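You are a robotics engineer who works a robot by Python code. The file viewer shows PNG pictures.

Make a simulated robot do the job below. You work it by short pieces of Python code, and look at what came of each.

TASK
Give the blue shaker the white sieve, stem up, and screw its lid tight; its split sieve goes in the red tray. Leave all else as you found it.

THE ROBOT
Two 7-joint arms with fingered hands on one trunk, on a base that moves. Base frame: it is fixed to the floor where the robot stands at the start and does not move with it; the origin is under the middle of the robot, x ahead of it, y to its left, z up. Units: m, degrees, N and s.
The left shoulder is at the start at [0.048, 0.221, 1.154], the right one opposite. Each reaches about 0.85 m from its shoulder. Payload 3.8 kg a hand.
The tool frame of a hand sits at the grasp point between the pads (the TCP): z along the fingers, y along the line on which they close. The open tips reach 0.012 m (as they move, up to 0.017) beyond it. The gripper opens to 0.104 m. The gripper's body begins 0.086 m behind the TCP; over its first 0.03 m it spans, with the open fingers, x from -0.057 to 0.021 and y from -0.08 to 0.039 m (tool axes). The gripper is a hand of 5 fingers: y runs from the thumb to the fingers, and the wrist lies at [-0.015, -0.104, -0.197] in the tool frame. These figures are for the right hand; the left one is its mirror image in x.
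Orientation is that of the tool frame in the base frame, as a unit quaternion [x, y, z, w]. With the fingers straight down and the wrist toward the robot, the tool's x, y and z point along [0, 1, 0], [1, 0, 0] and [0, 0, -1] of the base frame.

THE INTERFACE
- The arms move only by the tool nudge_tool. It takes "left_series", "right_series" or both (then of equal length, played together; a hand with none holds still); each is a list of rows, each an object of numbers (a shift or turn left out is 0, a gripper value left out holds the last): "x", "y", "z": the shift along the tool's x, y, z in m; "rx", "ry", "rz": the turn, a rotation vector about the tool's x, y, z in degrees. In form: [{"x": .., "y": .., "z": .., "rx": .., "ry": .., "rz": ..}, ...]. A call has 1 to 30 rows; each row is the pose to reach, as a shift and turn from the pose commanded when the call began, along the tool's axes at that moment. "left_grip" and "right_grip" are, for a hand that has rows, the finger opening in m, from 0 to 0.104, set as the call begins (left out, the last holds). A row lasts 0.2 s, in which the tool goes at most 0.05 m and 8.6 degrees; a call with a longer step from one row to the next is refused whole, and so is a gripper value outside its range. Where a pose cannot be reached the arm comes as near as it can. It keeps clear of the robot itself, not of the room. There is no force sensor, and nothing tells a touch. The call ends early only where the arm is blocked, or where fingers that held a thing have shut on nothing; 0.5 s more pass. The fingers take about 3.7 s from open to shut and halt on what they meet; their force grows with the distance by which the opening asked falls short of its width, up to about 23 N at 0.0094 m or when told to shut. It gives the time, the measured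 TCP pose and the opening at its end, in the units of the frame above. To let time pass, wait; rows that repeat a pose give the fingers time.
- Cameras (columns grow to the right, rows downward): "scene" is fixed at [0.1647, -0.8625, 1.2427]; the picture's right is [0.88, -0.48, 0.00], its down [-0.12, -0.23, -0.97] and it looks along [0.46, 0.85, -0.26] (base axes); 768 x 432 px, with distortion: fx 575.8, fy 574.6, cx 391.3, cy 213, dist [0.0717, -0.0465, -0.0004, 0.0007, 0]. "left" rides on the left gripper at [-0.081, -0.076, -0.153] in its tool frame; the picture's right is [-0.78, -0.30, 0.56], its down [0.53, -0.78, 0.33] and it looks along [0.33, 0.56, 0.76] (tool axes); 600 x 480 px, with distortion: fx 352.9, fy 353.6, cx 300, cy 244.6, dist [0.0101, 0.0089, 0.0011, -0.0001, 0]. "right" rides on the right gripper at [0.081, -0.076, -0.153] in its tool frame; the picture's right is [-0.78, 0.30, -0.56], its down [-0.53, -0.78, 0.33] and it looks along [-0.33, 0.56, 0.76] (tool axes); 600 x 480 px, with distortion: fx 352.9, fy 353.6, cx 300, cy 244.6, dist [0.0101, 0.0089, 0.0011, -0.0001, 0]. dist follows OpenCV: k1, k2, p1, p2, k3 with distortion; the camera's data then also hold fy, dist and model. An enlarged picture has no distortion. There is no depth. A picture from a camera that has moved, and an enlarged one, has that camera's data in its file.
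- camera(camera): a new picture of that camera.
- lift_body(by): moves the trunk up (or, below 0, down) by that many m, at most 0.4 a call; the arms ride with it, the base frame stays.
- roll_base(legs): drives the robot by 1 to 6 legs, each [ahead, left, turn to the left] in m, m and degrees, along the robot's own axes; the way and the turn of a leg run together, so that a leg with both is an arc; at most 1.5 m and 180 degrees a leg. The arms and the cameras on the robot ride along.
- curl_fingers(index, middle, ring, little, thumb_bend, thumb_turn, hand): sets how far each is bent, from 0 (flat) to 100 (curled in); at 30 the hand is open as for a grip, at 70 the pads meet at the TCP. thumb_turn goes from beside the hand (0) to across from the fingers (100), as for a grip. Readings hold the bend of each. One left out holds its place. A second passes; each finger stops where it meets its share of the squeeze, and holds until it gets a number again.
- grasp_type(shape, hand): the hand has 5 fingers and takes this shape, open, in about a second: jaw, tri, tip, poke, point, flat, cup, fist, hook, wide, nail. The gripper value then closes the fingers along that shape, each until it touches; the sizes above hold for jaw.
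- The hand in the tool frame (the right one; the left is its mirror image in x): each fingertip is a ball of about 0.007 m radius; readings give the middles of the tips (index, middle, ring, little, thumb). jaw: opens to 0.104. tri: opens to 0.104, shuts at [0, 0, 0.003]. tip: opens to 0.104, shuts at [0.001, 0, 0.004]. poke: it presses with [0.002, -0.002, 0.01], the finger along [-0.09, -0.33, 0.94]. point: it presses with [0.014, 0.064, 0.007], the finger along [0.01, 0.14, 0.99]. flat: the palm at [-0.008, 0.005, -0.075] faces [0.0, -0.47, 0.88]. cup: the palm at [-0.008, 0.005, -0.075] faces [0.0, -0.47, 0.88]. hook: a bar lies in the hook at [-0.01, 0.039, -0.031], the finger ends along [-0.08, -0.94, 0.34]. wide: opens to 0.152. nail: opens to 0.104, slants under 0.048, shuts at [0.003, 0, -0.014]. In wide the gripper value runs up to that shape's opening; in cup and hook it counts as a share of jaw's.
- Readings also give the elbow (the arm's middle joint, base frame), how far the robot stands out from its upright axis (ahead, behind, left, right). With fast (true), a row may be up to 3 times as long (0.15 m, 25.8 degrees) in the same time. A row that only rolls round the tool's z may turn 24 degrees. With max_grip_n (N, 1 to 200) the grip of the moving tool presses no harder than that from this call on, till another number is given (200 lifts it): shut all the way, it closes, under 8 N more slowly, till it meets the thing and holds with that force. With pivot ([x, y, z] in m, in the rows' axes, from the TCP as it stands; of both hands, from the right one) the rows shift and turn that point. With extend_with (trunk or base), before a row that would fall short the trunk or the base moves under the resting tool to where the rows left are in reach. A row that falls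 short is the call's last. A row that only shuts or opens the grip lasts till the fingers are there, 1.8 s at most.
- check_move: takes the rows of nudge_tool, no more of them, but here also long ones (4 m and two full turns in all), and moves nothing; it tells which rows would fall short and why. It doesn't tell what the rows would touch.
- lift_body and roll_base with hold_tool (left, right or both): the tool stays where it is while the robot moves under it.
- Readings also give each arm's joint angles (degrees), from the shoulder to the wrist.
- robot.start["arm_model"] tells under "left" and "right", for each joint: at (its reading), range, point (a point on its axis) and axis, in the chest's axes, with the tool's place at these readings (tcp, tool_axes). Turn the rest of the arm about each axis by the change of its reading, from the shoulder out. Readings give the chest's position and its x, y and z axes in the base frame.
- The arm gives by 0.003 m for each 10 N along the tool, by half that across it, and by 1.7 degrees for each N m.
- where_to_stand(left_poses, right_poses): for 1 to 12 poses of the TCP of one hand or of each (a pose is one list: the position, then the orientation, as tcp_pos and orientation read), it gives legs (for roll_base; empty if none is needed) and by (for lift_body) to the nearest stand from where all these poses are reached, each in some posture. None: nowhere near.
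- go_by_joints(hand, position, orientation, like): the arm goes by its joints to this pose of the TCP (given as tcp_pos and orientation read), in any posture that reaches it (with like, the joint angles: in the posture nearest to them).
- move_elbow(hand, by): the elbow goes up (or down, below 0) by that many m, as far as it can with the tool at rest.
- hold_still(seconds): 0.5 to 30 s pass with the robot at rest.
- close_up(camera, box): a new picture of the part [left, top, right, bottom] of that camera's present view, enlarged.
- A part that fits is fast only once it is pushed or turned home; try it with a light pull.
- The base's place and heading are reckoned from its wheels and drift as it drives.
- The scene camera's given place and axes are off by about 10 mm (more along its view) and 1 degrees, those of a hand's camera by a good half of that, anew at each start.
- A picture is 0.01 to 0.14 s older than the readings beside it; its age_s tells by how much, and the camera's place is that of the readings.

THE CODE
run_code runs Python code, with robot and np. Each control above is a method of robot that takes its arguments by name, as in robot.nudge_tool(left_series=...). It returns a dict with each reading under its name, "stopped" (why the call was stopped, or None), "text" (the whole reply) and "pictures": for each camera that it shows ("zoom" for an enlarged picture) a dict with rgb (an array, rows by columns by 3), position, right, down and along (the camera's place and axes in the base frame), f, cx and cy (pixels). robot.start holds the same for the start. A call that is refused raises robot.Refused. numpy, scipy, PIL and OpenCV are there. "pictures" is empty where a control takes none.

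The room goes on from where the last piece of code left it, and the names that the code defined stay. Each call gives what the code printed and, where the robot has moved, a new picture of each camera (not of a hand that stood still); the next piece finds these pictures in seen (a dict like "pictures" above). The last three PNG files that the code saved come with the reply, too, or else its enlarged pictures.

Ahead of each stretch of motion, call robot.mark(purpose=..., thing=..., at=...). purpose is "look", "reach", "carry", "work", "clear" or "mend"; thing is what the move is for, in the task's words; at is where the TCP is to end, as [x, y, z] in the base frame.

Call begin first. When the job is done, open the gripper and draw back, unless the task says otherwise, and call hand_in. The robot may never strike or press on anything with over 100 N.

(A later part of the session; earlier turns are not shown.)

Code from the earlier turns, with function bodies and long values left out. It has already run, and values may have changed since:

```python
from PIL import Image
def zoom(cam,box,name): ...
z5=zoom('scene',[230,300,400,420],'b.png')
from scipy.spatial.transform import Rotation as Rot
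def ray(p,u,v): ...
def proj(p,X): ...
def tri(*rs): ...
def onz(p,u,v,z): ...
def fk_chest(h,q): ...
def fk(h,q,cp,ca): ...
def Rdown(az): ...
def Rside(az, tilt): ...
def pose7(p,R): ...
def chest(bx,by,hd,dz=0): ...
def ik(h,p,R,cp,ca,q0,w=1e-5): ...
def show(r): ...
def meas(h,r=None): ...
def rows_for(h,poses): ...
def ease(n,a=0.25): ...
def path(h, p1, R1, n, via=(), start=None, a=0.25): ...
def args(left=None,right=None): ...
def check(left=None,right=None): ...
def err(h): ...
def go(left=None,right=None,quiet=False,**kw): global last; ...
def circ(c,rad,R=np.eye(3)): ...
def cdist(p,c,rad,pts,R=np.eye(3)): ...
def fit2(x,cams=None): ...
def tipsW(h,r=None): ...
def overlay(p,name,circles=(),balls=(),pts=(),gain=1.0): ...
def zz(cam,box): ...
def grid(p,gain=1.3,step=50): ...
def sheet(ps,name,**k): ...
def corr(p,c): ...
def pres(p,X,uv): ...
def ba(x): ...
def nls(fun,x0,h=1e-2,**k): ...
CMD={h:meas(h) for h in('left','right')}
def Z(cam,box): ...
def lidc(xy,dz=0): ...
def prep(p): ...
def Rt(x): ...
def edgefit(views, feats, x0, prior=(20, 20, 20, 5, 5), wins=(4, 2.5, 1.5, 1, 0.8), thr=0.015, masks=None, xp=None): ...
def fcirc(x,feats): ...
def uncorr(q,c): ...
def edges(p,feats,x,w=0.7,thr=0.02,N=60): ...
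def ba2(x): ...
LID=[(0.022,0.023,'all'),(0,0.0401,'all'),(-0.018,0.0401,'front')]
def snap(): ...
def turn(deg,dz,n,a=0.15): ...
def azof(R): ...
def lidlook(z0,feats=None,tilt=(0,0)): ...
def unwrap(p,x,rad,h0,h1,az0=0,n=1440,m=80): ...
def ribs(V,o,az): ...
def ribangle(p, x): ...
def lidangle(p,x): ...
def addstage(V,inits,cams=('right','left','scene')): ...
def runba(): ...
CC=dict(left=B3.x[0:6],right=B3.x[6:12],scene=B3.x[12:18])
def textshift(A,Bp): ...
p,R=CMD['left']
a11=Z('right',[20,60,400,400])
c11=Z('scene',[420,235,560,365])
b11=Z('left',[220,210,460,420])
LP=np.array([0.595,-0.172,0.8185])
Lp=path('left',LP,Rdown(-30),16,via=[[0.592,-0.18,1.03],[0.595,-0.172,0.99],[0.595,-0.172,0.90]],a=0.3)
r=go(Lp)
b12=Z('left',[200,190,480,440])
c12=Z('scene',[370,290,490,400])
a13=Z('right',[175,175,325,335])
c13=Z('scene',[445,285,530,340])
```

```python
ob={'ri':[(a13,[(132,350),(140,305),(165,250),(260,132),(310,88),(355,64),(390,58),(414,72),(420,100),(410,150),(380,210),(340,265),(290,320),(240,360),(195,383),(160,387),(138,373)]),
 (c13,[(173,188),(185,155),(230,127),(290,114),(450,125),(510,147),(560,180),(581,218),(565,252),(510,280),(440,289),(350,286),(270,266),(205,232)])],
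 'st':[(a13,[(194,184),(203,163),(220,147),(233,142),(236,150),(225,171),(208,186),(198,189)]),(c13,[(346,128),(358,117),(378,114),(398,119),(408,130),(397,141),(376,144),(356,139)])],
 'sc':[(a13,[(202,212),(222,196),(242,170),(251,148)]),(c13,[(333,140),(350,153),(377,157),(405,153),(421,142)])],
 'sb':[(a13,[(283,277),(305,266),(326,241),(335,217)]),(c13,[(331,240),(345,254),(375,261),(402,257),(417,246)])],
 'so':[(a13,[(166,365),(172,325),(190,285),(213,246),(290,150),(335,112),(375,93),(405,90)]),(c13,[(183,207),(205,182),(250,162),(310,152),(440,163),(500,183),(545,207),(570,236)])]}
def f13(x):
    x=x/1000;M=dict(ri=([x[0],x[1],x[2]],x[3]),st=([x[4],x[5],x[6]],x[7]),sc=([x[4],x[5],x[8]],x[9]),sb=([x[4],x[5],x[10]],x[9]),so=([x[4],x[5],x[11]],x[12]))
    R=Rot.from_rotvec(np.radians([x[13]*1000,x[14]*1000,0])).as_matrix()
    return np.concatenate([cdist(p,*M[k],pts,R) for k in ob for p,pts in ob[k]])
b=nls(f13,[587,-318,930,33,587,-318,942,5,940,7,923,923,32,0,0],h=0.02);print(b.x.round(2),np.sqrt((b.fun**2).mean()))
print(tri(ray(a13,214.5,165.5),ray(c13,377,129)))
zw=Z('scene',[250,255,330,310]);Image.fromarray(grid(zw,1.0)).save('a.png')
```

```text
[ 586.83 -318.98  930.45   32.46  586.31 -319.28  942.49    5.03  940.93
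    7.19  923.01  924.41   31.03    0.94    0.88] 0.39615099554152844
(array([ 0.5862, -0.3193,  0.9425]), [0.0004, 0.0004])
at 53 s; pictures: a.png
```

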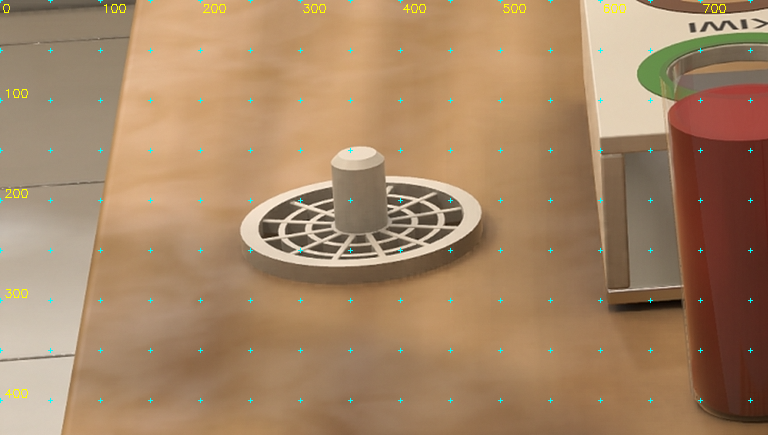

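```python
ST=np.array([0.5863,-0.3190])
robot.mark(purpose='clear',thing='lid of the blue shaker',at=[0.595,-0.172,0.86])
p,R=CMD['left']
r=go([(p,R)],left_grip=0.068,quiet=True)
b14=Z('left',[200,190,480,440])
xl,st=edgefit([b14],LID,[594,-171,799,0,0],wins=(4,3,2,1.5,1,0.8),prior=(5,5,5,2,2));print('lid',xl.round(2),st,r['left_width'])
RS=Rdown(-55)
pS=np.r_[ST,0.9395]-0.0015*RS[:,1]
robot.mark(purpose='reach',thing='split sieve',at=[float(v) for v in pS])
Lp=path('left',pS+[0,0,0.033],RS,13,via=[[0.595,-0.172,0.92],[0.595,-0.172,1.0],[0.59,-0.24,1.02],[*pS[:2],1.0]],a=0.3)
print(np.array([q[0] for q in Lp]))
r=go(Lp)
b15=Z('left',[260,230,440,410]);a15=Z('right',[60,90,350,350]);c15=Z('scene',[430,260,545,340])
SV=[(0,0.005,'all'),(-0.0018,0.0072,'front'),(-0.0188,0.0312,'all')]
RIM=[(0,0.0326,'all')]
for q,n in((a15,'a'),(b15,'b'),(c15,'c')):
    overlay(q,n+'.png',fcirc(np.array([586.3,-319.3,942.5,0,0]),SV)+fcirc(np.array([586.8,-319,930.45,0,0]),RIM),gain=1.4)
```

```text
lid [ 594.32 -170.38  796.72    0.05    0.02] [(0, 85, 0.04), (0, 66, 0.02), (0, 31, 0.13)] 0.0683
[[ 0.595  -0.172   0.8265]
 [ 0.595  -0.1721  0.842 ]
 [ 0.595  -0.1725  0.8648]
 [ 0.5948 -0.1744  0.8932]
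 [ 0.5945 -0.179   0.9217]
 [ 0.5939 -0.188   0.9491]
 [ 0.5928 -0.2036  0.9732]
 [ 0.5913 -0.2265  0.9904]
 [ 0.5894 -0.254   0.9984]
 [ 0.5876 -0.2823  0.9974]
 [ 0.5863 -0.3038  0.99  ]
 [ 0.5856 -0.3154  0.9801]
 [ 0.5854 -0.3178  0.9725]]
left t 58.9 [0.5837, -0.3179, 0.973] w 0.0684 err mm [-1.7 -0.1  0.5] deg [ 0.07  0.14 -0.31] q [106.5, 50.0, -99.6, 88.3, 83.7, -52.2, 20.4]
right t 58.9 [0.5847, -0.3177, 0.8796] w 0.0573 err mm [-0.6  1.   1.2] deg [-0.11  0.07 -0.04] q [36.2, -8.2, -39.2, 66.4, -9.9, -14.3, 104.6]
at 59 s; pictures: scene, left, a.png, b.png, c.png
```

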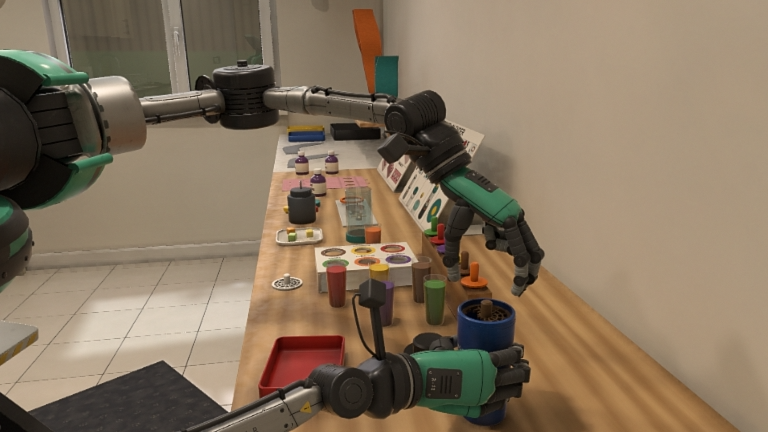

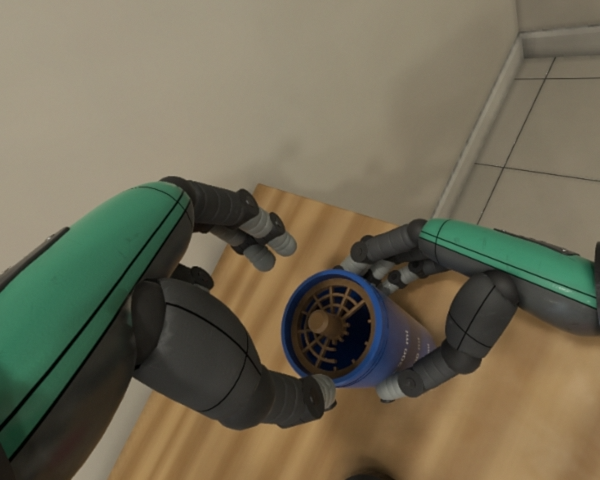

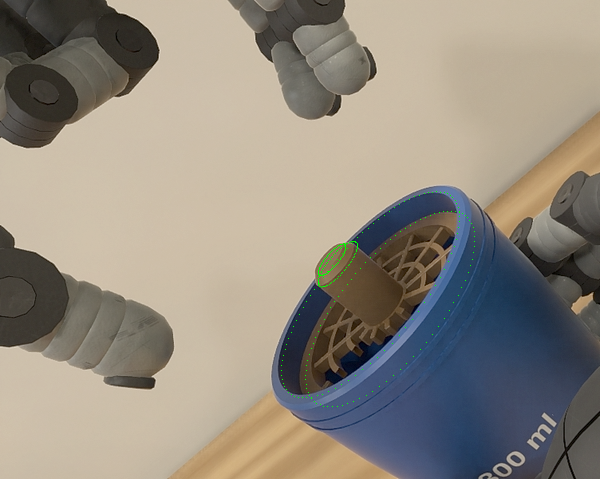

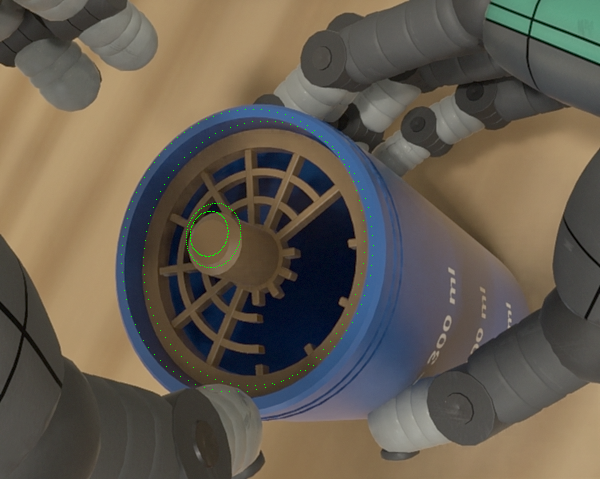

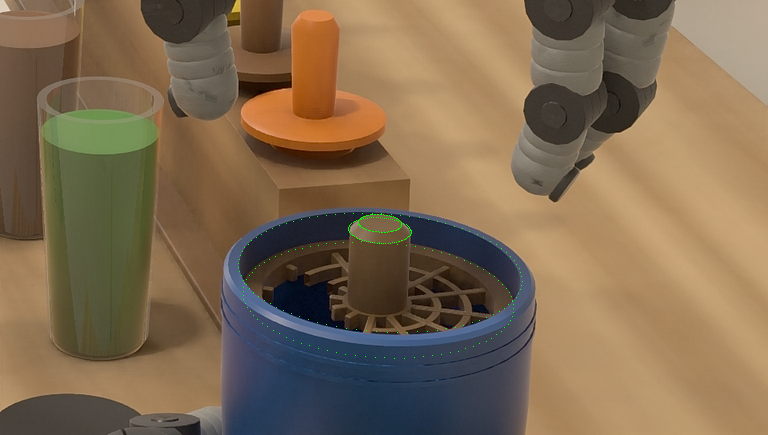

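```python
CMD['left']=(CMD['left'][0]+[-0.0007,0,0.0005],CMD['left'][1])
p0=CMD['left'][0]
Lp=[(p0+(pS-p0)*u,RS) for u in(0.06,0.16,0.29,0.43,0.57,0.7,0.82,0.93,1.0)]
r=go(Lp,left_grip=0.026)
print(r['left_fingertips'])
def mouth(gain=1.4,c=None):
    V=[Z('right',[110,130,350,350]),Z('left',[240,225,420,405]),Z('scene',[435,270,540,340])]
    for q,n in zip(V,'abc'): overlay(q,n+'.png',c or [],gain=gain)
    return V
V16=mouth()
```

```text
left t 61.2 [0.5856, -0.3184, 0.9394] w 0.0257 err mm [ 0.2 -0.6 -0.1] deg [-0.03  0.11 -0.31] q [104.6, 49.7, -102.3, 88.0, 82.0, -48.1, 21.5]
right t 61.2 [0.5846, -0.3177, 0.8796] w 0.0573 err mm [-0.7  1.   1.2] deg [-0.11  0.07 -0.04] q [36.2, -8.2, -39.2, 66.5, -9.8, -14.5, 104.7]
[[-0.0088, 0.0198, 0.0042], [0.0077, 0.0195, 0.0046], [0.0251, -0.0069, -0.0556], [0.0357, -0.0084, -0.0623], [-0.0004, -0.0218, 0.0027]]
at 61 s; pictures: scene, left, a.png, b.png, c.png
```

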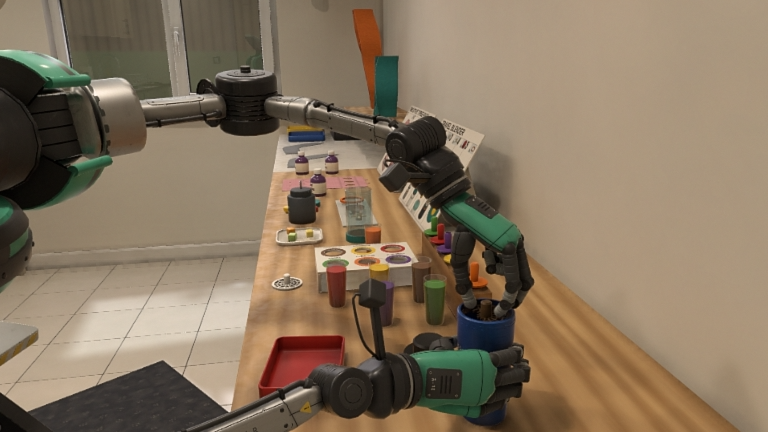

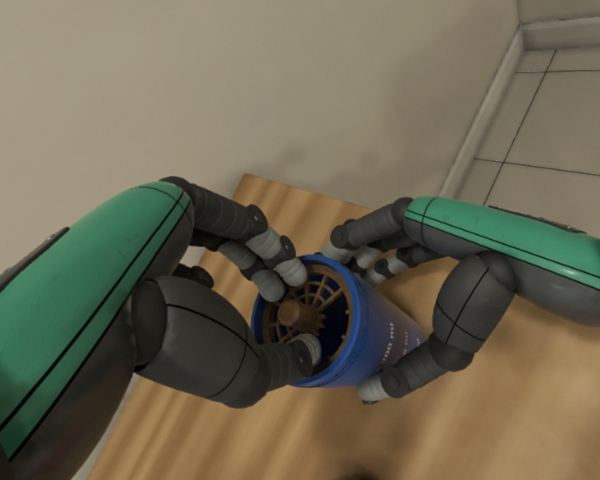

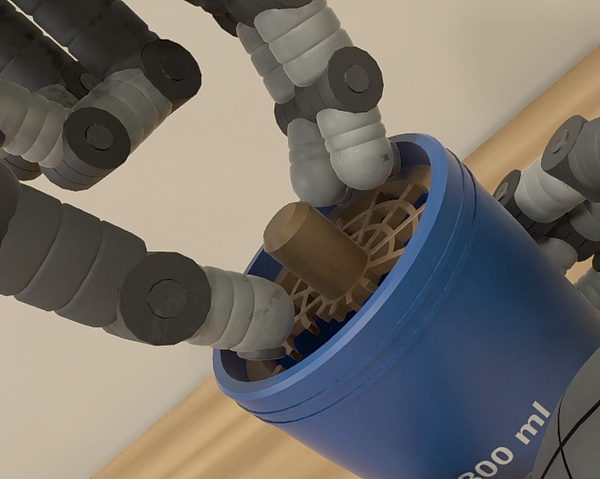

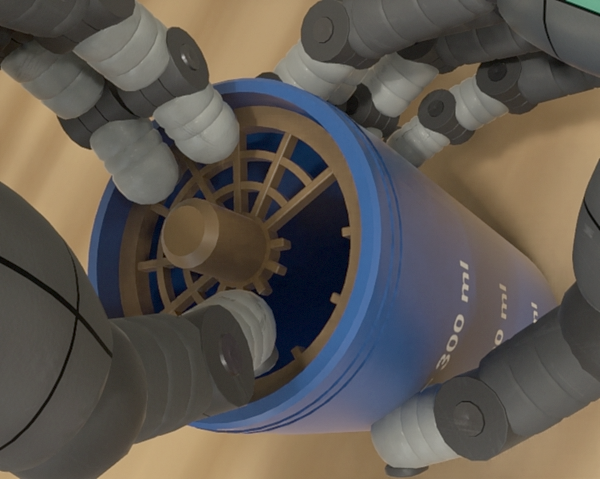

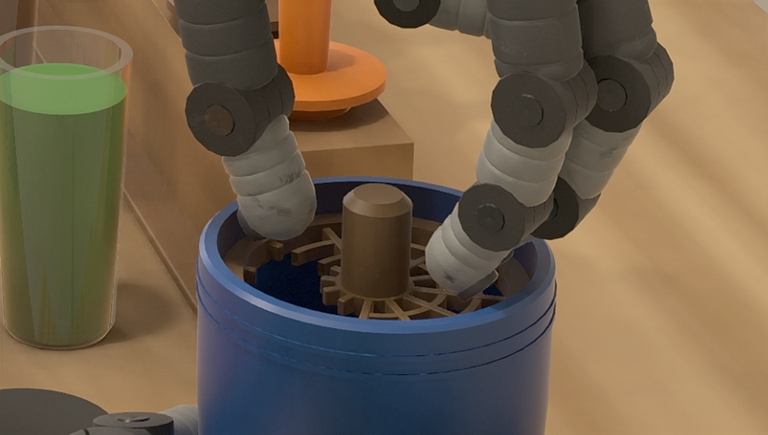

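```python
p=pS+[0,0,0.0007]
r=go([(p,RS)],left_grip=0.0,max_grip_n=8)
print(r['left_fingertips'])
V17=mouth()
robot.mark(purpose='carry',thing='split sieve',at=[0.42,-0.12,0.805])
r=go([(p+[0,0,d],RS) for d in(0.003,0.009,0.018,0.028,0.035)])
print(r['left_fingertips'])
a18=Z('right',[30,70,350,350]);b18=Z('left',[240,225,420,405]);c18=Z('scene',[430,250,545,340])
for q,n in zip((a18,b18,c18),'abc'): overlay(q,n+'.png',gain=1.4)
```

```text
left t 62.9 [0.5853, -0.318, 0.9396] w 0.0052 err mm [-0.1 -0.2 -0.6] deg [ 0.    0.   -0.31] q [104.6, 49.8, -102.3, 88.2, 81.9, -48.1, 21.6]
right t 62.9 [0.5846, -0.3178, 0.8795] w 0.0573 err mm [-0.7  0.9  1.1] deg [-0.11  0.07 -0.04] q [36.2, -8.2, -39.3, 66.5, -9.8, -14.4, 104.6]
[[-0.0086, 0.0088, 0.0035], [0.0089, 0.0097, 0.0047], [0.0255, -0.007, -0.0604], [0.036, -0.0082, -0.0657], [-0.0011, -0.0111, 0.0032]]
left t 64.4 [0.5852, -0.3193, 0.9729] w 0.0057 err mm [-0.2 -1.5 -2.3] deg [ 0.07  0.14 -0.31] q [107.0, 50.0, -99.9, 88.2, 84.1, -52.2, 20.3]
right t 64.4 [0.5846, -0.3178, 0.8795] w 0.0573 err mm [-0.7  0.9  1.1] deg [-0.11  0.07 -0.04] q [36.2, -8.2, -39.2, 66.5, -9.9, -14.4, 104.6]
[[-0.0081, 0.0087, 0.0033], [0.0089, 0.0101, 0.0042], [0.0256, -0.0042, -0.065], [0.0362, -0.0063, -0.0698], [0.0002, -0.0102, 0.0028]]
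at 64 s; pictures: scene, left, a.png, b.png, c.png
```

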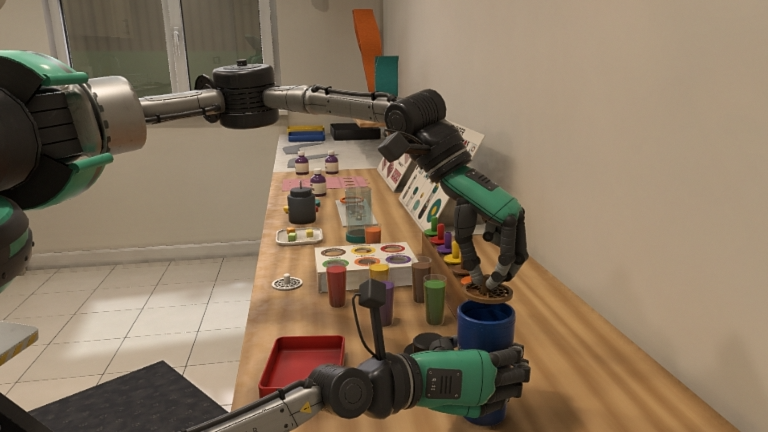

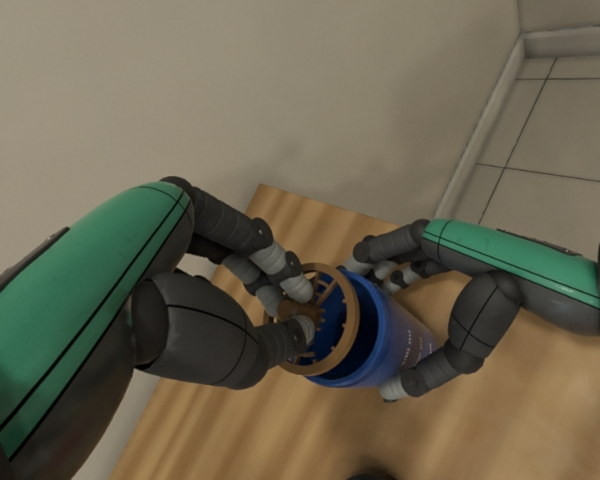

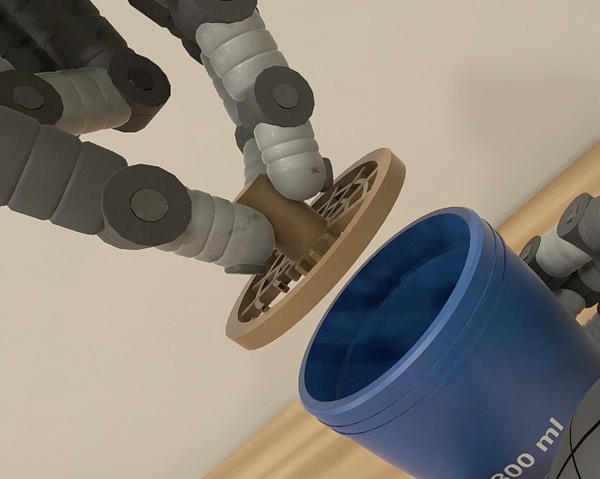

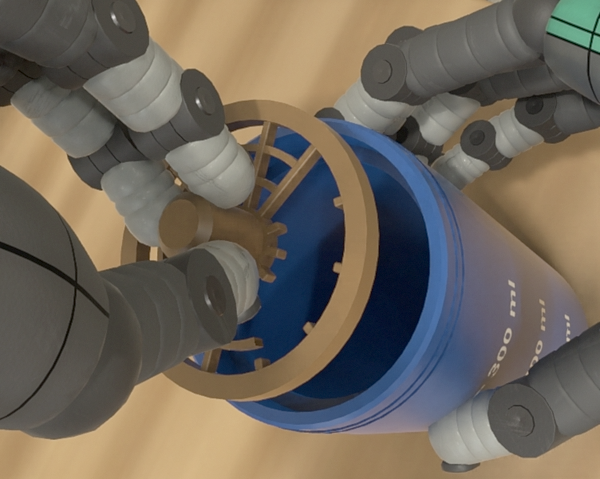

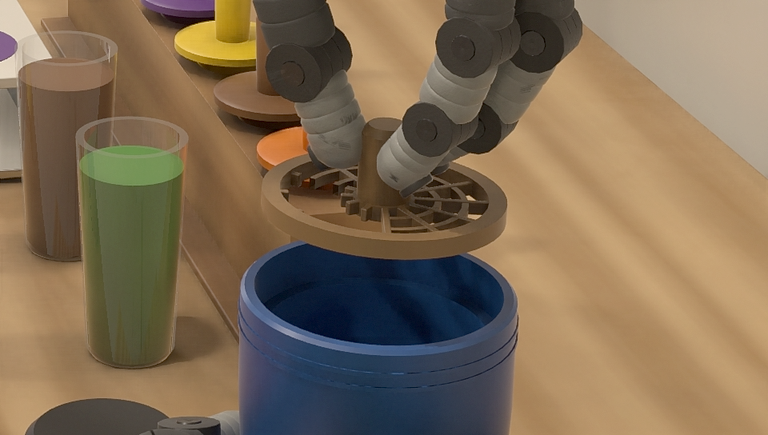

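```python
# sieve frame: origin at top face centre
def fitpts(obs,x0,dims0,M,prior=None):
    def fun(x):
        R=Rt(x);d=x[5:]/1000;o=[]
        for k,p,pts in obs:
            h,rad=M(d)[k];o.append(cdist(p,x[:3]/1000+R@[0,0,h],rad,pts,R))
        o.append((x[5:]-dims0)/(prior or 5))
        return np.concatenate(o)
    b=nls(fun,np.r_[x0,dims0],h=0.02);print(b.x.round(2),np.sqrt((b.fun**2).mean()).round(2));return b.x
MS=lambda d:dict(to=(0,d[0]),ti=(0,d[1]),bo=(-d[2],d[0]),st=(d[3],0.005))
obs=[('to',a18,[(226,334),(236,302),(335,180),(365,156),(388,149),(388,172),(360,220),(320,268),(275,313),(240,337)]),('bo',a18,[(406,170),(390,213),(350,268),(300,318),(255,349)]),
('to',c18,[(261,185),(275,164),(305,154),(470,168),(500,188),(507,204),(485,228),(430,239),(370,237),(310,225),(273,205)]),('bo',c18,[(275,226),(320,246),(390,258),(450,256),(495,240)]),
('to',b18,[(122,265),(125,230),(230,103),(270,100),(320,122),(355,170),(366,230),(350,300),(310,355),(260,380),(210,383),(165,360)]),('bo',b18,[(380,230),(368,295),(330,360),(280,393),(230,401)]),
('st',b18,[(160,228),(166,207),(182,199),(195,208),(197,228),(187,246),(170,247)])]
xs=fitpts(obs,[586,-319,958,3,3],np.array([31.5,27,5,19.]),MS)
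SVF=[(0,xs[5]/1000,'all'),(-xs[7]/1000,xs[5]/1000,'front'),(xs[8]/1000,0.005,'all')]
xs2,st=edgefit([a18,b18,c18],SVF,xs[:5],wins=(1.5,1,0.8));print(xs2,st)
pm,Rm=meas('left');print('in tool',Rm.T@(xs2[:3]/1000-pm),Rm.T@Rt(xs2)[:,2])
z5c=corr(z5,CC['scene']);TRY=np.array([onz(z5c,*uv,0.807) for uv in [(243,133),(492,129),(472,316),(176,320)]]);print(TRY,TRY.mean(0))
print('tray bottom near edge',onz(z5c,330,380,0.780),'top',onz(z5c,330,319,0.807))
print('white',onz(zw,361,220,0.785))
```

```text
[ 586.47 -319.01  957.94    0.22    2.24   31.27   27.      5.14   18.12] 0.62
[ 586.3181 -318.2632  958.4216    0.2347    2.1871] [(0, 72, 0.2), (0, 38, 0.16), (0, 44, 0.3), (1, 61, 0.35), (1, 23, 0.42), (1, 89, 0.16), (2, 38, 0.37), (2, 12, 0.53), (2, 84, 0.33)]
in tool [ 0.0015 -0.0002  0.0145] [ 0.0277  0.0226 -0.9994]
[[ 0.3975 -0.0218  0.807 ]
 [ 0.4952 -0.0725  0.807 ]
 [ 0.4286 -0.2064  0.807 ]
 [ 0.3306 -0.1548  0.807 ]] [ 0.413  -0.1139  0.807 ]
tray bottom near edge [ 0.3806 -0.1802  0.78  ] top [ 0.3813 -0.1824  0.807 ]
white [0.5003 0.2422 0.785 ]
at 64 s; pictures: none, as the robot has not moved
```

```python
TP=np.array([0.413,-0.114,0.8035])
Lp=path('left',TP,Rdown(-35),15,via=[[0.55,-0.2,0.99],[0.413,-0.114,0.96],[0.413,-0.114,0.88]],a=0.3)
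print(robot.check_move(**args(Lp))['text'][:100])
robot.mark(purpose='carry',thing='split sieve',at=[float(v) for v in TP])
r=go(Lp)
b19=Z('left',[200,170,480,440]);c19=Z('scene',[245,310,365,415])
x19,st=edgefit([b19],SVF,[414,-114,788.5,0,1],wins=(3,2,1.5,1,0.8));print(x19,st)
x19c,st=edgefit([c19],SVF,x19,wins=(3,2,1.5,1,0.8));print(x19c,st)
for q,n in zip((b19,c19),'bc'): overlay(q,n+'.png',fcirc(x19,SVF),gain=1.3)
```

```text
every row is in reach
left fingertips at the last pose, as now bent (base frame): [[0.416, -0.126, 0
left t 67.7 [0.4148, -0.1143, 0.8054] w 0.0035 err mm [ 1.8 -0.3  1.9] deg [-0.15  0.05 -0.49] q [93.4, 91.7, -120.3, 138.9, 24.6, -49.2, 71.4]
right t 67.7 [0.5843, -0.3176, 0.8797] w 0.0573 err mm [-1.   1.1  1.3] deg [-0.11  0.07 -0.04] q [36.2, -8.2, -39.3, 66.6, -9.8, -14.5, 104.6]
[ 415.2154 -114.4887  791.0414   -0.3725    0.1925] [(0, 75, 0.14), (0, 32, 0.04), (0, 80, 0.1)]
[ 415.5188 -118.6447  792.2825   -0.8706   -0.2589] [(0, 63, 0.34), (0, 27, 0.21), (0, 73, 0.08)]
at 68 s; pictures: scene, left, b.png, c.png
```

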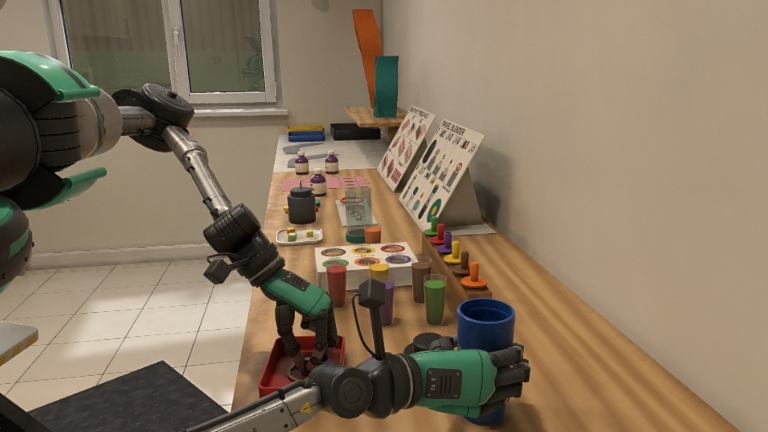

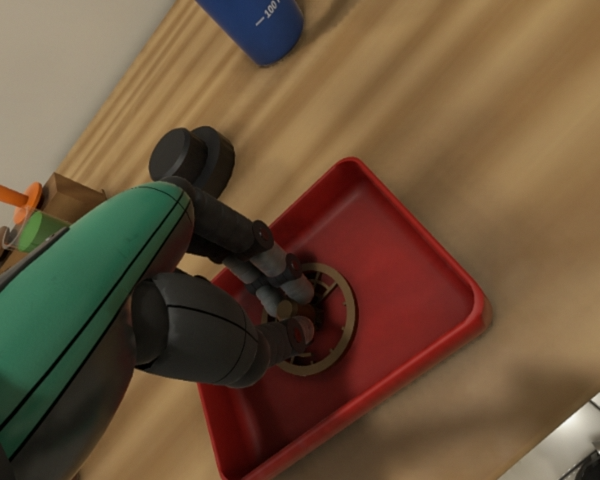

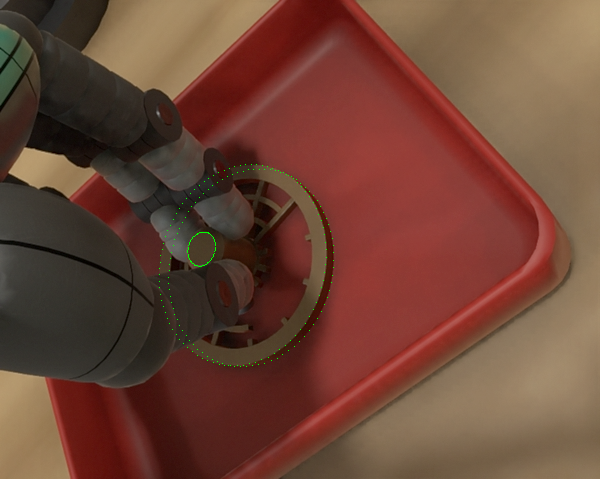

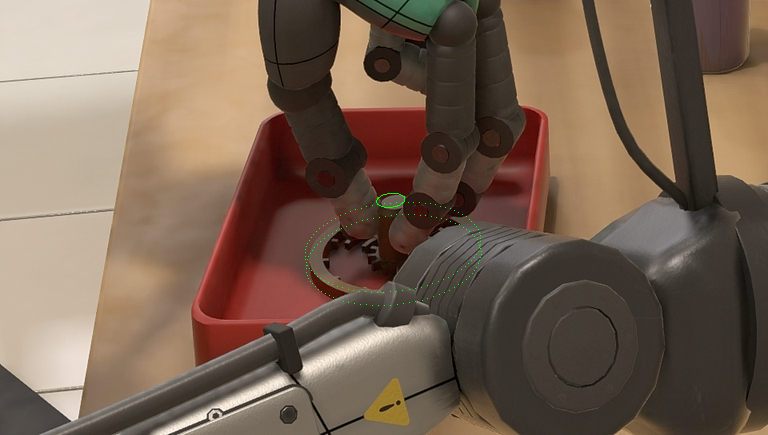

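```python
p,R=CMD['left']
robot.mark(purpose='clear',thing='split sieve',at=[0.413,-0.114,0.85])
r=go([(p-[0,0,0.0015],R)]*4,left_grip=0.027,quiet=True);print(r['left_width'],r['left_tcp_pos'])
b20=Z('left',[200,170,480,440]);print(edgefit([b20],SVF,x19,wins=(3,2,1.5,1,0.8)))
assert r['left_width']>0.02
WS=np.array([0.5003,0.2422]);RW=Rdown(-25)
robot.mark(purpose='reach',thing='white sieve',at=[*map(float,WS),0.801])
Lp=path('left',np.r_[WS,0.835],RW,15,via=[[0.413,-0.114,0.91],[0.41,-0.08,0.92],[0.47,0.22,0.92],[*WS,0.90]],a=0.3)
print(np.array([q[0] for q in Lp]))
t=robot.check_move(**args(Lp))['text'];print(t[:100])
if t.startswith('every'):
    r=go(Lp)
    b21=Z('left',[250,230,430,410]);c21=Z('scene',[245,235,335,305])
    x21,st=edgefit([b21],SVF,[*WS*1000,785,0,0],wins=(8,6,4,3,2,1.5,1,0.8),prior=(20,20,5,1,1));print(x21,st)
    for q,n in zip((b21,c21),'bc'): overlay(q,n+'.png',fcirc(x21,SVF),gain=1.0)
```

```text
0.0241 [0.4148, -0.1137, 0.8016]
(array([ 414.6371, -114.1339,  791.3619,    0.2709,    0.8858]), [(0, 68, 0.19), (0, 34, 0.14), (0, 77, 0.17)])
[[ 0.413  -0.1138  0.8124]
 [ 0.413  -0.1123  0.8314]
 [ 0.4138 -0.1039  0.858 ]
 [ 0.4173 -0.0783  0.8833]
 [ 0.4234 -0.042   0.8976]
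 [ 0.4308 -0.0037  0.9047]
 [ 0.4389  0.035   0.9081]
 [ 0.4476  0.0736  0.909 ]
 [ 0.457   0.1121  0.9076]
 [ 0.4671  0.1503  0.9038]
 [ 0.4781  0.1876  0.8964]
 [ 0.4893  0.2198  0.8832]
 [ 0.4972  0.2376  0.8637]
 [ 0.5     0.2419  0.8453]
 [ 0.5003  0.2422  0.835 ]]
left hand would fall short: row 3, 4, 5, 6, 7 (row 3: joint 4 at its end (1 is at the shoulder); sho
at 69 s; pictures: scene, left, 125_zoom.png
```

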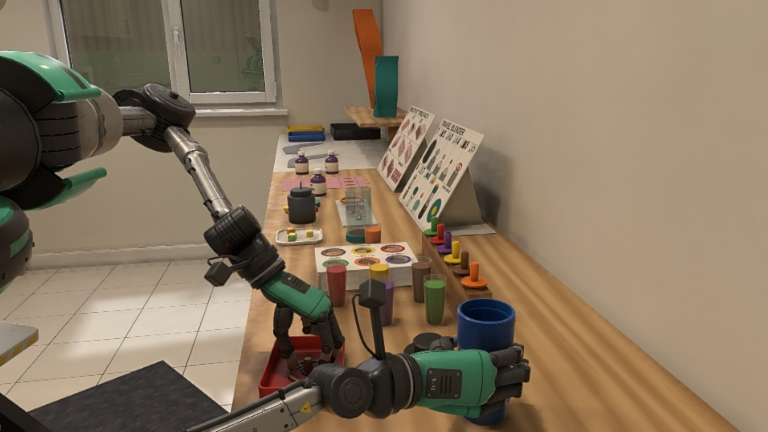

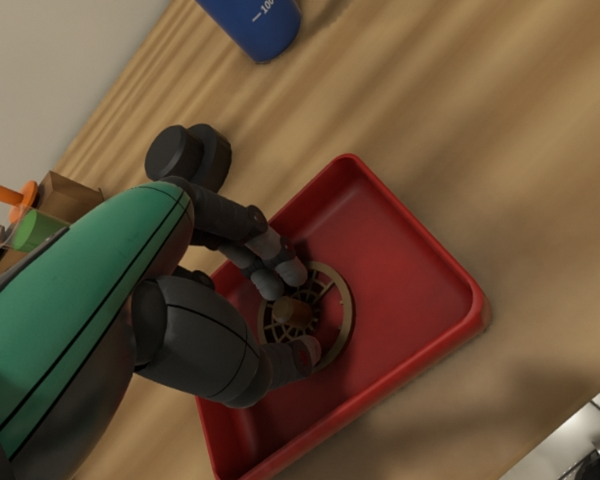

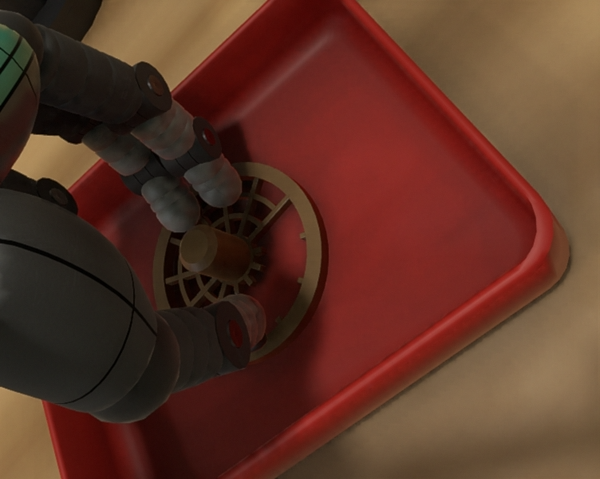

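```python
Lp=path('left',np.r_[WS,0.835],RW,15,via=[[0.413,-0.114,0.89],[0.49,-0.11,0.92],[0.46,0.2,0.94],[*WS,0.90]],a=0.3)
print(np.array([q[0] for q in Lp]))
t=robot.check_move(**args(Lp))['text'];print(t[:300])
if t.startswith('every'):
    r=go(Lp)
    b21=Z('left',[250,230,430,410]);c21=Z('scene',[245,235,335,305])
    x21,st=edgefit([b21],SVF,[*WS*1000,785,0,0],wins=(8,6,4,3,2,1.5,1,0.8),prior=(20,20,5,1,1));print(x21,st)
    for q,n in zip((b21,c21),'bc'): overlay(q,n+'.png',fcirc(x21,SVF),gain=1.0)
```

```text
[[ 0.4134 -0.1139  0.8124]
 [ 0.4164 -0.1127  0.8313]
 [ 0.4251 -0.1049  0.8565]
 [ 0.4383 -0.0811  0.8807]
 [ 0.4496 -0.0465  0.8962]
 [ 0.4581 -0.0088  0.9053]
 [ 0.4648  0.03    0.9105]
 [ 0.4705  0.0692  0.9127]
 [ 0.4755  0.1086  0.912 ]
 [ 0.4805  0.1478  0.9081]
 [ 0.486   0.1862  0.8995]
 [ 0.4922  0.2188  0.8841]
 [ 0.4975  0.2366  0.8636]
 [ 0.4999  0.2417  0.8453]
 [ 0.5003  0.2422  0.835 ]]
every row is in reach
left fingertips at the last pose, as now bent (base frame): [[0.517, 0.225, 0.831], [0.525, 0.241, 0.831], [0.508, 0.267, 0.895], [0.511, 0.279, 0.9], [0.483, 0.251, 0.832]]
left t 72.4 [0.5031, 0.2421, 0.8339] w 0.0258 err mm [ 2.8 -0.1 -1.1] deg [-0.04 -0.16 -0.16] q [108.0, 134.0, -112.8, 104.6, 95.2, -42.6, -26.9]
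right t 72.4 [0.5846, -0.3176, 0.8796] w 0.0573 err mm [-0.7  1.1  1.2] deg [-0.11  0.07 -0.04] q [36.2, -8.1, -39.3, 66.7, -9.8, -14.6, 104.7]
[510.6438 245.3536 779.6522  -0.033   -0.0434] [(0, 26, 0.48), (0, 20, 0.14), (0, 42, 0.61)]
at 72 s; pictures: scene, left, b.png, c.png
```

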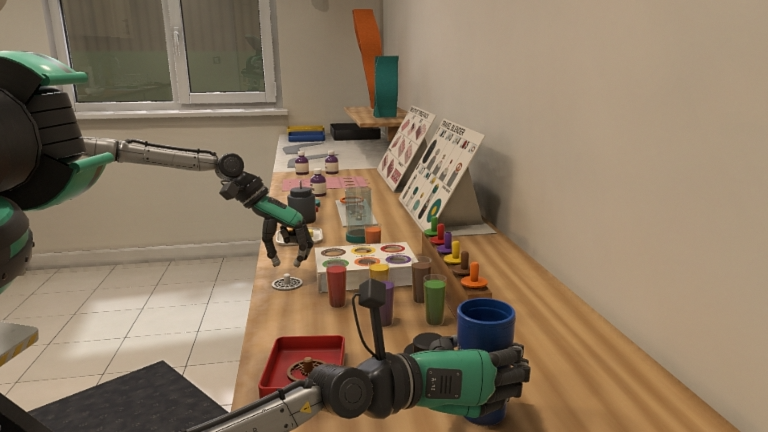

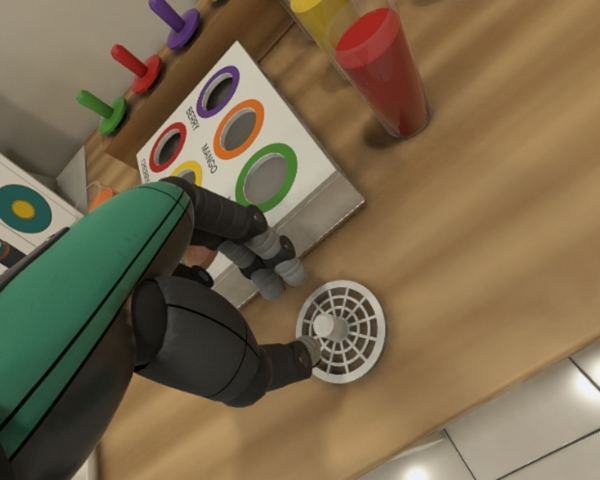

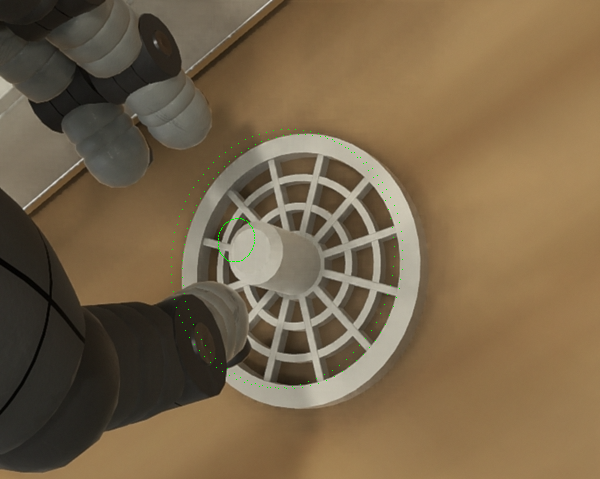

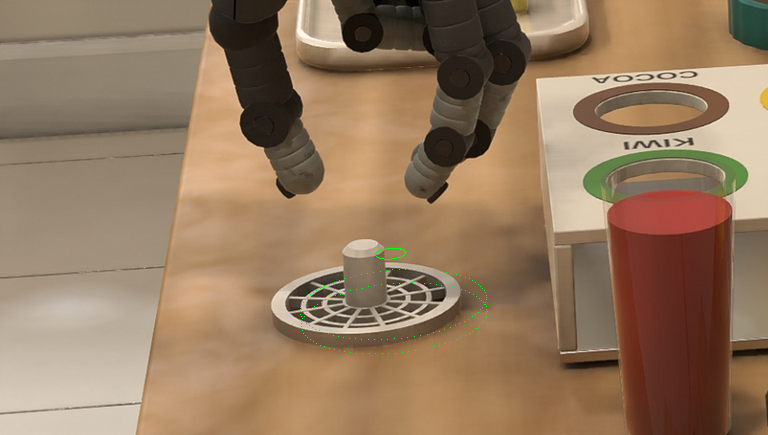

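```python
obs=[('to',b21,[(182,270),(190,220),(220,170),(260,142),(300,133),(345,141),(390,178),(415,230),(419,280),(400,340),(360,388),(310,408),(265,405),(230,383)]),
('st',b21,[(230,250),(236,232),(251,224),(264,232),(266,250),(256,265),(240,266)])]
xw=fitpts(obs,[503,242,785,0,0],np.array([31.3,27,5.1,18.3]),MS,prior=0.1)
xw2,st=edgefit([b21],SVF,xw[:5],wins=(1,0.8));print(xw2,st)
xw3,st=edgefit([b21],SVF,[*xw[:3],0,0],wins=(1,0.8),prior=(20,20,20,0.05,0.05));print(xw3,st)
print(tri(ray(b21,248,245),ray(c21,363.5,245)),tri(ray(b21,*proj(b21,xw3[:3]/1000)[0]),ray(c21,366,298)))
for q,n in zip((b21,c21),'bc'): overlay(q,n+'.png',fcirc(xw3,SVF),tipsW('left')[[0,1,4]]-[0,0,0.0015],gain=1.0)
```

```text
[500.08 242.28 789.72   0.32   1.57  31.3   27.     5.1   18.3 ] 0.41
[500.3769 242.6397 788.7691  -0.1439   0.9235] [(0, 83, 0.1), (0, 32, 0.09), (0, 52, 0.22)]
[500.7859 242.7947 787.8865  -0.0006   0.0007] [(0, 84, 0.09), (0, 32, 0.07), (0, 41, 0.22)]
(array([0.5019, 0.2427, 0.8041]), [0.0013, 0.0013]) (array([0.5016, 0.2435, 0.7844]), [0.0009, 0.0009])
at 72 s; pictures: b.png, c.png
```

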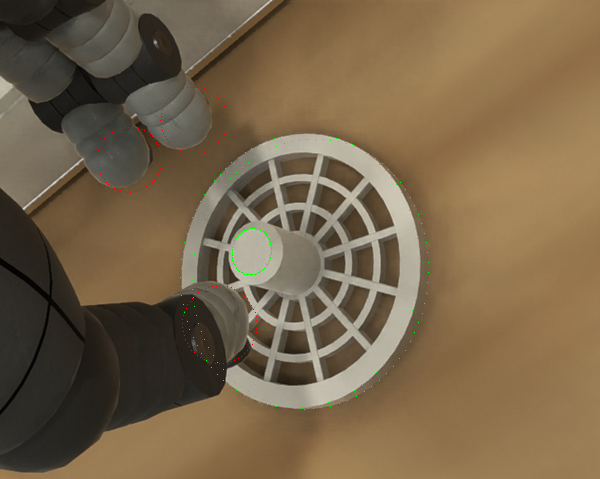

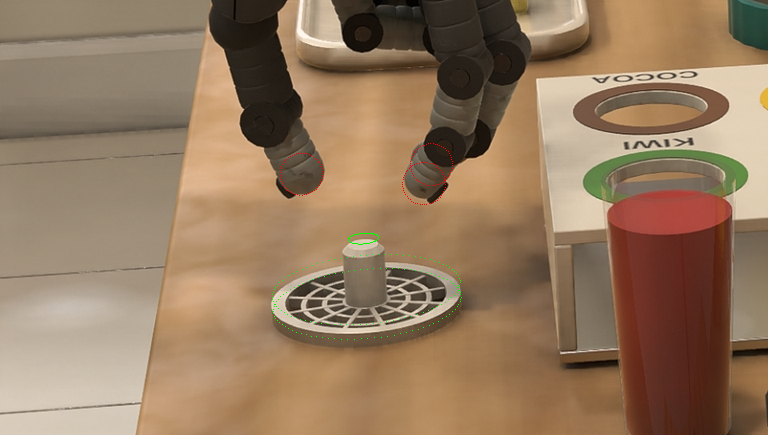

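```python
CMD['left']=(meas('left')[0],CMD['left'][1])
pW=np.array([0.5005,0.2432,0.803])
r=go(path('left',pW,RW,4,via=[pW+[0,0,0.02]]))
b22=Z('left',[240,225,420,405])
x22,st=edgefit([b22],SVF,xw3,wins=(2,1.5,1,0.8));pm,Rm=meas('left');rel=Rm.T@(x22[:3]/1000-pm);print(x22,st,rel)
if np.hypot(*rel[:2])<0.003:
    r=go([(pW,RW)],left_grip=0.0,max_grip_n=8)
    print(r['left_fingertips'])
b23=Z('left',[240,225,420,405]);c23=Z('scene',[245,235,335,305])
x23,st=edgefit([b23],SVF,x22,wins=(2,1.5,1,0.8));print(x23,st)
for q,n in zip((b23,c23),'bc'): overlay(q,n+'.png',fcirc(x23,SVF),gain=1.0)
```

```text
left t 73.6 [0.4997, 0.2424, 0.8039] w 0.0258 err mm [-0.8 -0.8  0.9] deg [ 0.12 -0.19 -0.16] q [109.1, 133.4, -118.2, 102.9, 95.1, -38.4, -28.8]
right t 73.6 [0.5846, -0.3176, 0.8796] w 0.0573 err mm [-0.7  1.1  1.2] deg [-0.11  0.07 -0.04] q [36.2, -8.2, -39.3, 66.7, -9.8, -14.6, 104.7]
[504.4024 245.4508 780.0035  -0.1575  -0.7689] [(0, 31, 0.34), (0, 23, 0.16), (0, 40, 0.29)] [0.0047 0.0029 0.0239]
[502.9486 245.918  781.1084  -1.4571  -0.8191] [(0, 31, 0.37), (0, 32, 0.26), (0, 65, 0.21)]
at 74 s; pictures: scene, left, b.png, c.png
```

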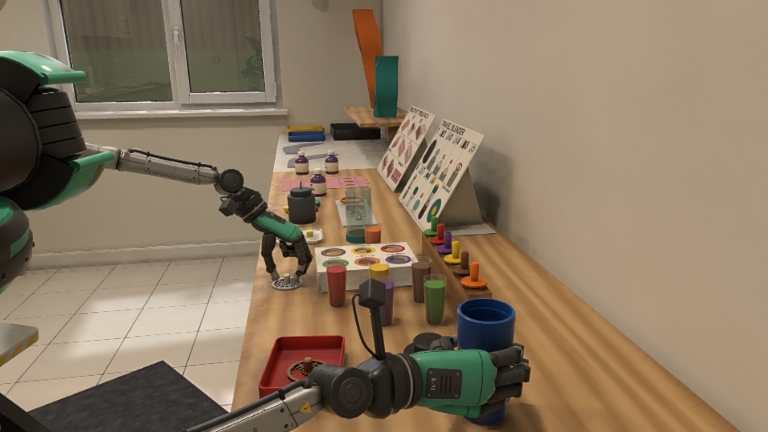

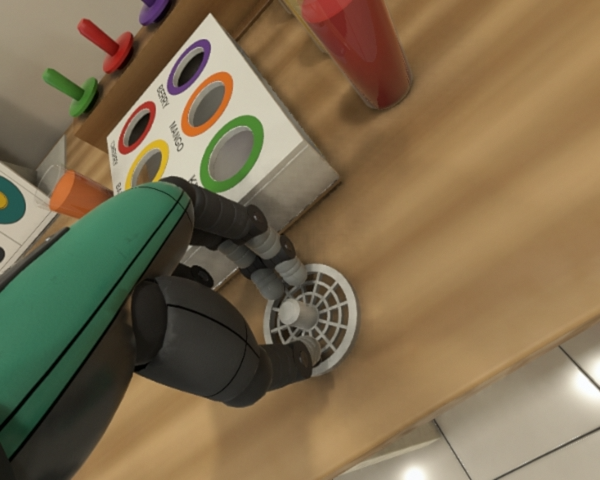

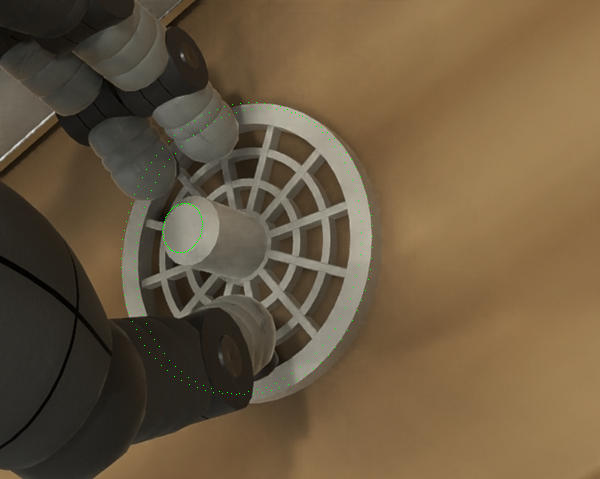

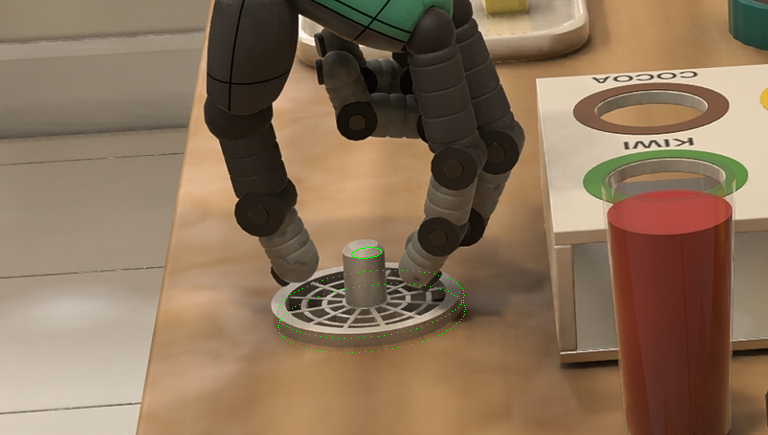

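```python
pW=pW+[0.0004,0.0003,-0.0016]
r=go([(pW,RW)]*7,left_grip=0.0,max_grip_n=8)
print(r['left_fingertips'])
b23=Z('left',[240,225,420,405]);c23=Z('scene',[245,235,335,305])
for q,n in zip((b23,c23),'bc'): overlay(q,n+'.png',gain=1.0)
```

```text
left t 75.5 [0.4998, 0.242, 0.8015] w 0.0059 err mm [-1.1 -1.5  0.1] deg [ 0.12 -0.19 -0.16] q [109.2, 133.3, -118.3, 102.7, 95.1, -38.3, -28.9]
right t 75.5 [0.5845, -0.3176, 0.8796] w 0.0573 err mm [-0.8  1.1  1.2] deg [-0.11  0.07 -0.04] q [36.2, -8.2, -39.3, 66.7, -9.8, -14.5, 104.7]
[[-0.0087, 0.0088, 0.0039], [0.0087, 0.0098, 0.0034], [0.0253, -0.0067, -0.0607], [0.0361, -0.0073, -0.0666], [-0.0005, -0.0109, 0.0037]]
at 75 s; pictures: scene, left, b.png, c.png
```

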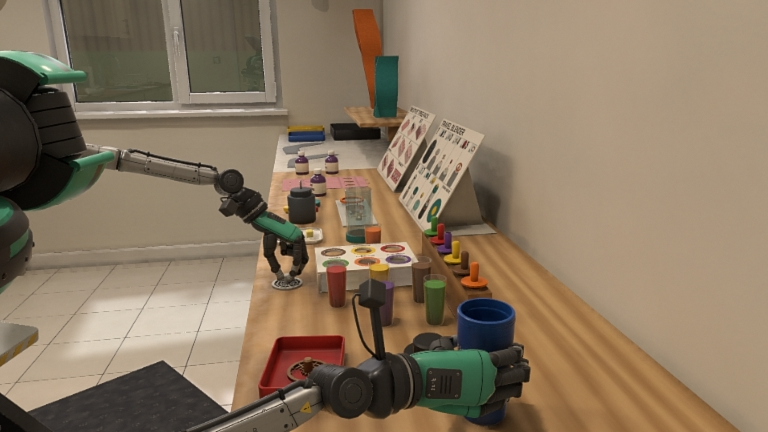

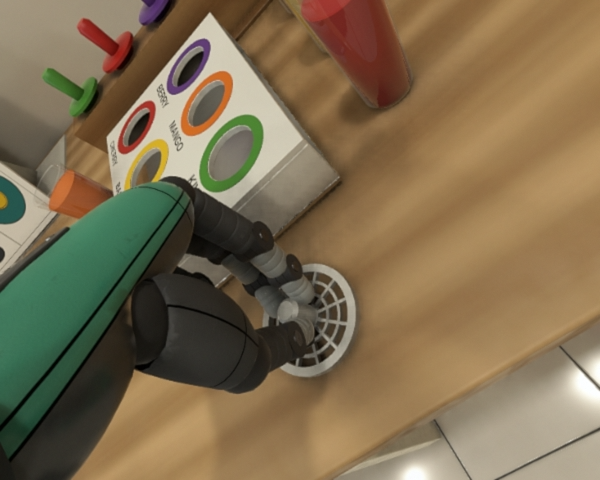

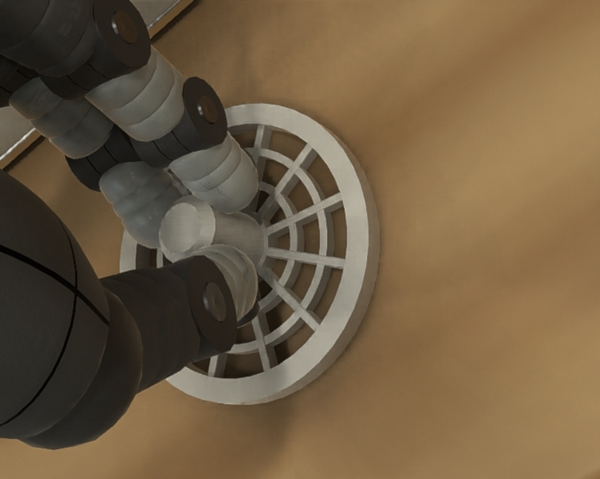

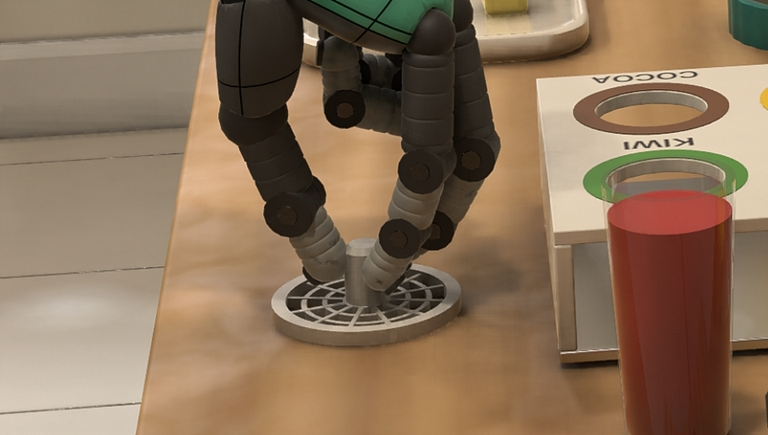

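```python
CMD['left']=(CMD['left'][0]+[-0.001,-0.0008,0.0004],CMD['left'][1])
pA=np.array([0.5858,-0.3183,0.966])
Lp=path('left',pA,RS,21,via=[[0.5,0.242,0.93],[0.49,0.25,1.0],[0.55,0.0,1.0],[0.586,-0.27,1.01],[0.5858,-0.3183,1.0]],a=0.25)
print(np.array([q[0] for q in Lp]))
t=robot.check_move(**args(Lp))['text'];print(t[:100])
assert t.startswith('every')
robot.mark(purpose='carry',thing='white sieve',at=[0.586,-0.318,0.94])
r=go(Lp)
a24=Z('right',[90,120,330,345]);b24=Z('left',[240,225,420,405]);c24=Z('scene',[435,265,540,335])
for q,n in zip((a24,b24,c24),'abc'): Image.fromarray(grid(q,1.2)).save(n+'.png')
```

```text
[[ 0.4999  0.2427  0.8117]
 [ 0.4998  0.2425  0.8293]
 [ 0.4997  0.2411  0.8545]
 [ 0.5002  0.2348  0.8867]
 [ 0.5031  0.2155  0.9207]
 [ 0.5083  0.1844  0.9456]
 [ 0.5147  0.1482  0.962 ]
 [ 0.5215  0.1101  0.9732]
 [ 0.5283  0.0712  0.9813]
 [ 0.5352  0.0319  0.9872]
 [ 0.5419 -0.0076  0.9916]
 [ 0.5485 -0.0472  0.9949]
 [ 0.555  -0.0869  0.9971]
 [ 0.5612 -0.1267  0.9985]
 [ 0.5672 -0.1666  0.9989]
 [ 0.573  -0.2065  0.9983]
 [ 0.5782 -0.2456  0.9962]
 [ 0.5821 -0.278   0.9923]
 [ 0.5847 -0.3022  0.9859]
 [ 0.5857 -0.316   0.9755]
 [ 0.5858 -0.3183  0.966 ]]
every row is in reach
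left fingertips at the last pose, as now bent (base frame): [[0.581, -0.33, 0.
left t 80.2 [0.5847, -0.3199, 0.9641] w 0.0067 err mm [-1.1 -1.6 -1.9] deg [-0.01 -0.36 -0.2 ] q [97.5, 50.5, -88.9, 88.7, 77.7, -55.6, 20.2]
right t 80.2 [0.5847, -0.3176, 0.8794] w 0.0573 err mm [-0.6  1.1  1. ] deg [-0.11  0.07 -0.04] q [36.1, -8.3, -39.2, 66.2, -10.0, -14.1, 104.7]
at 80 s; pictures: scene, left, a.png, b.png, c.png
```

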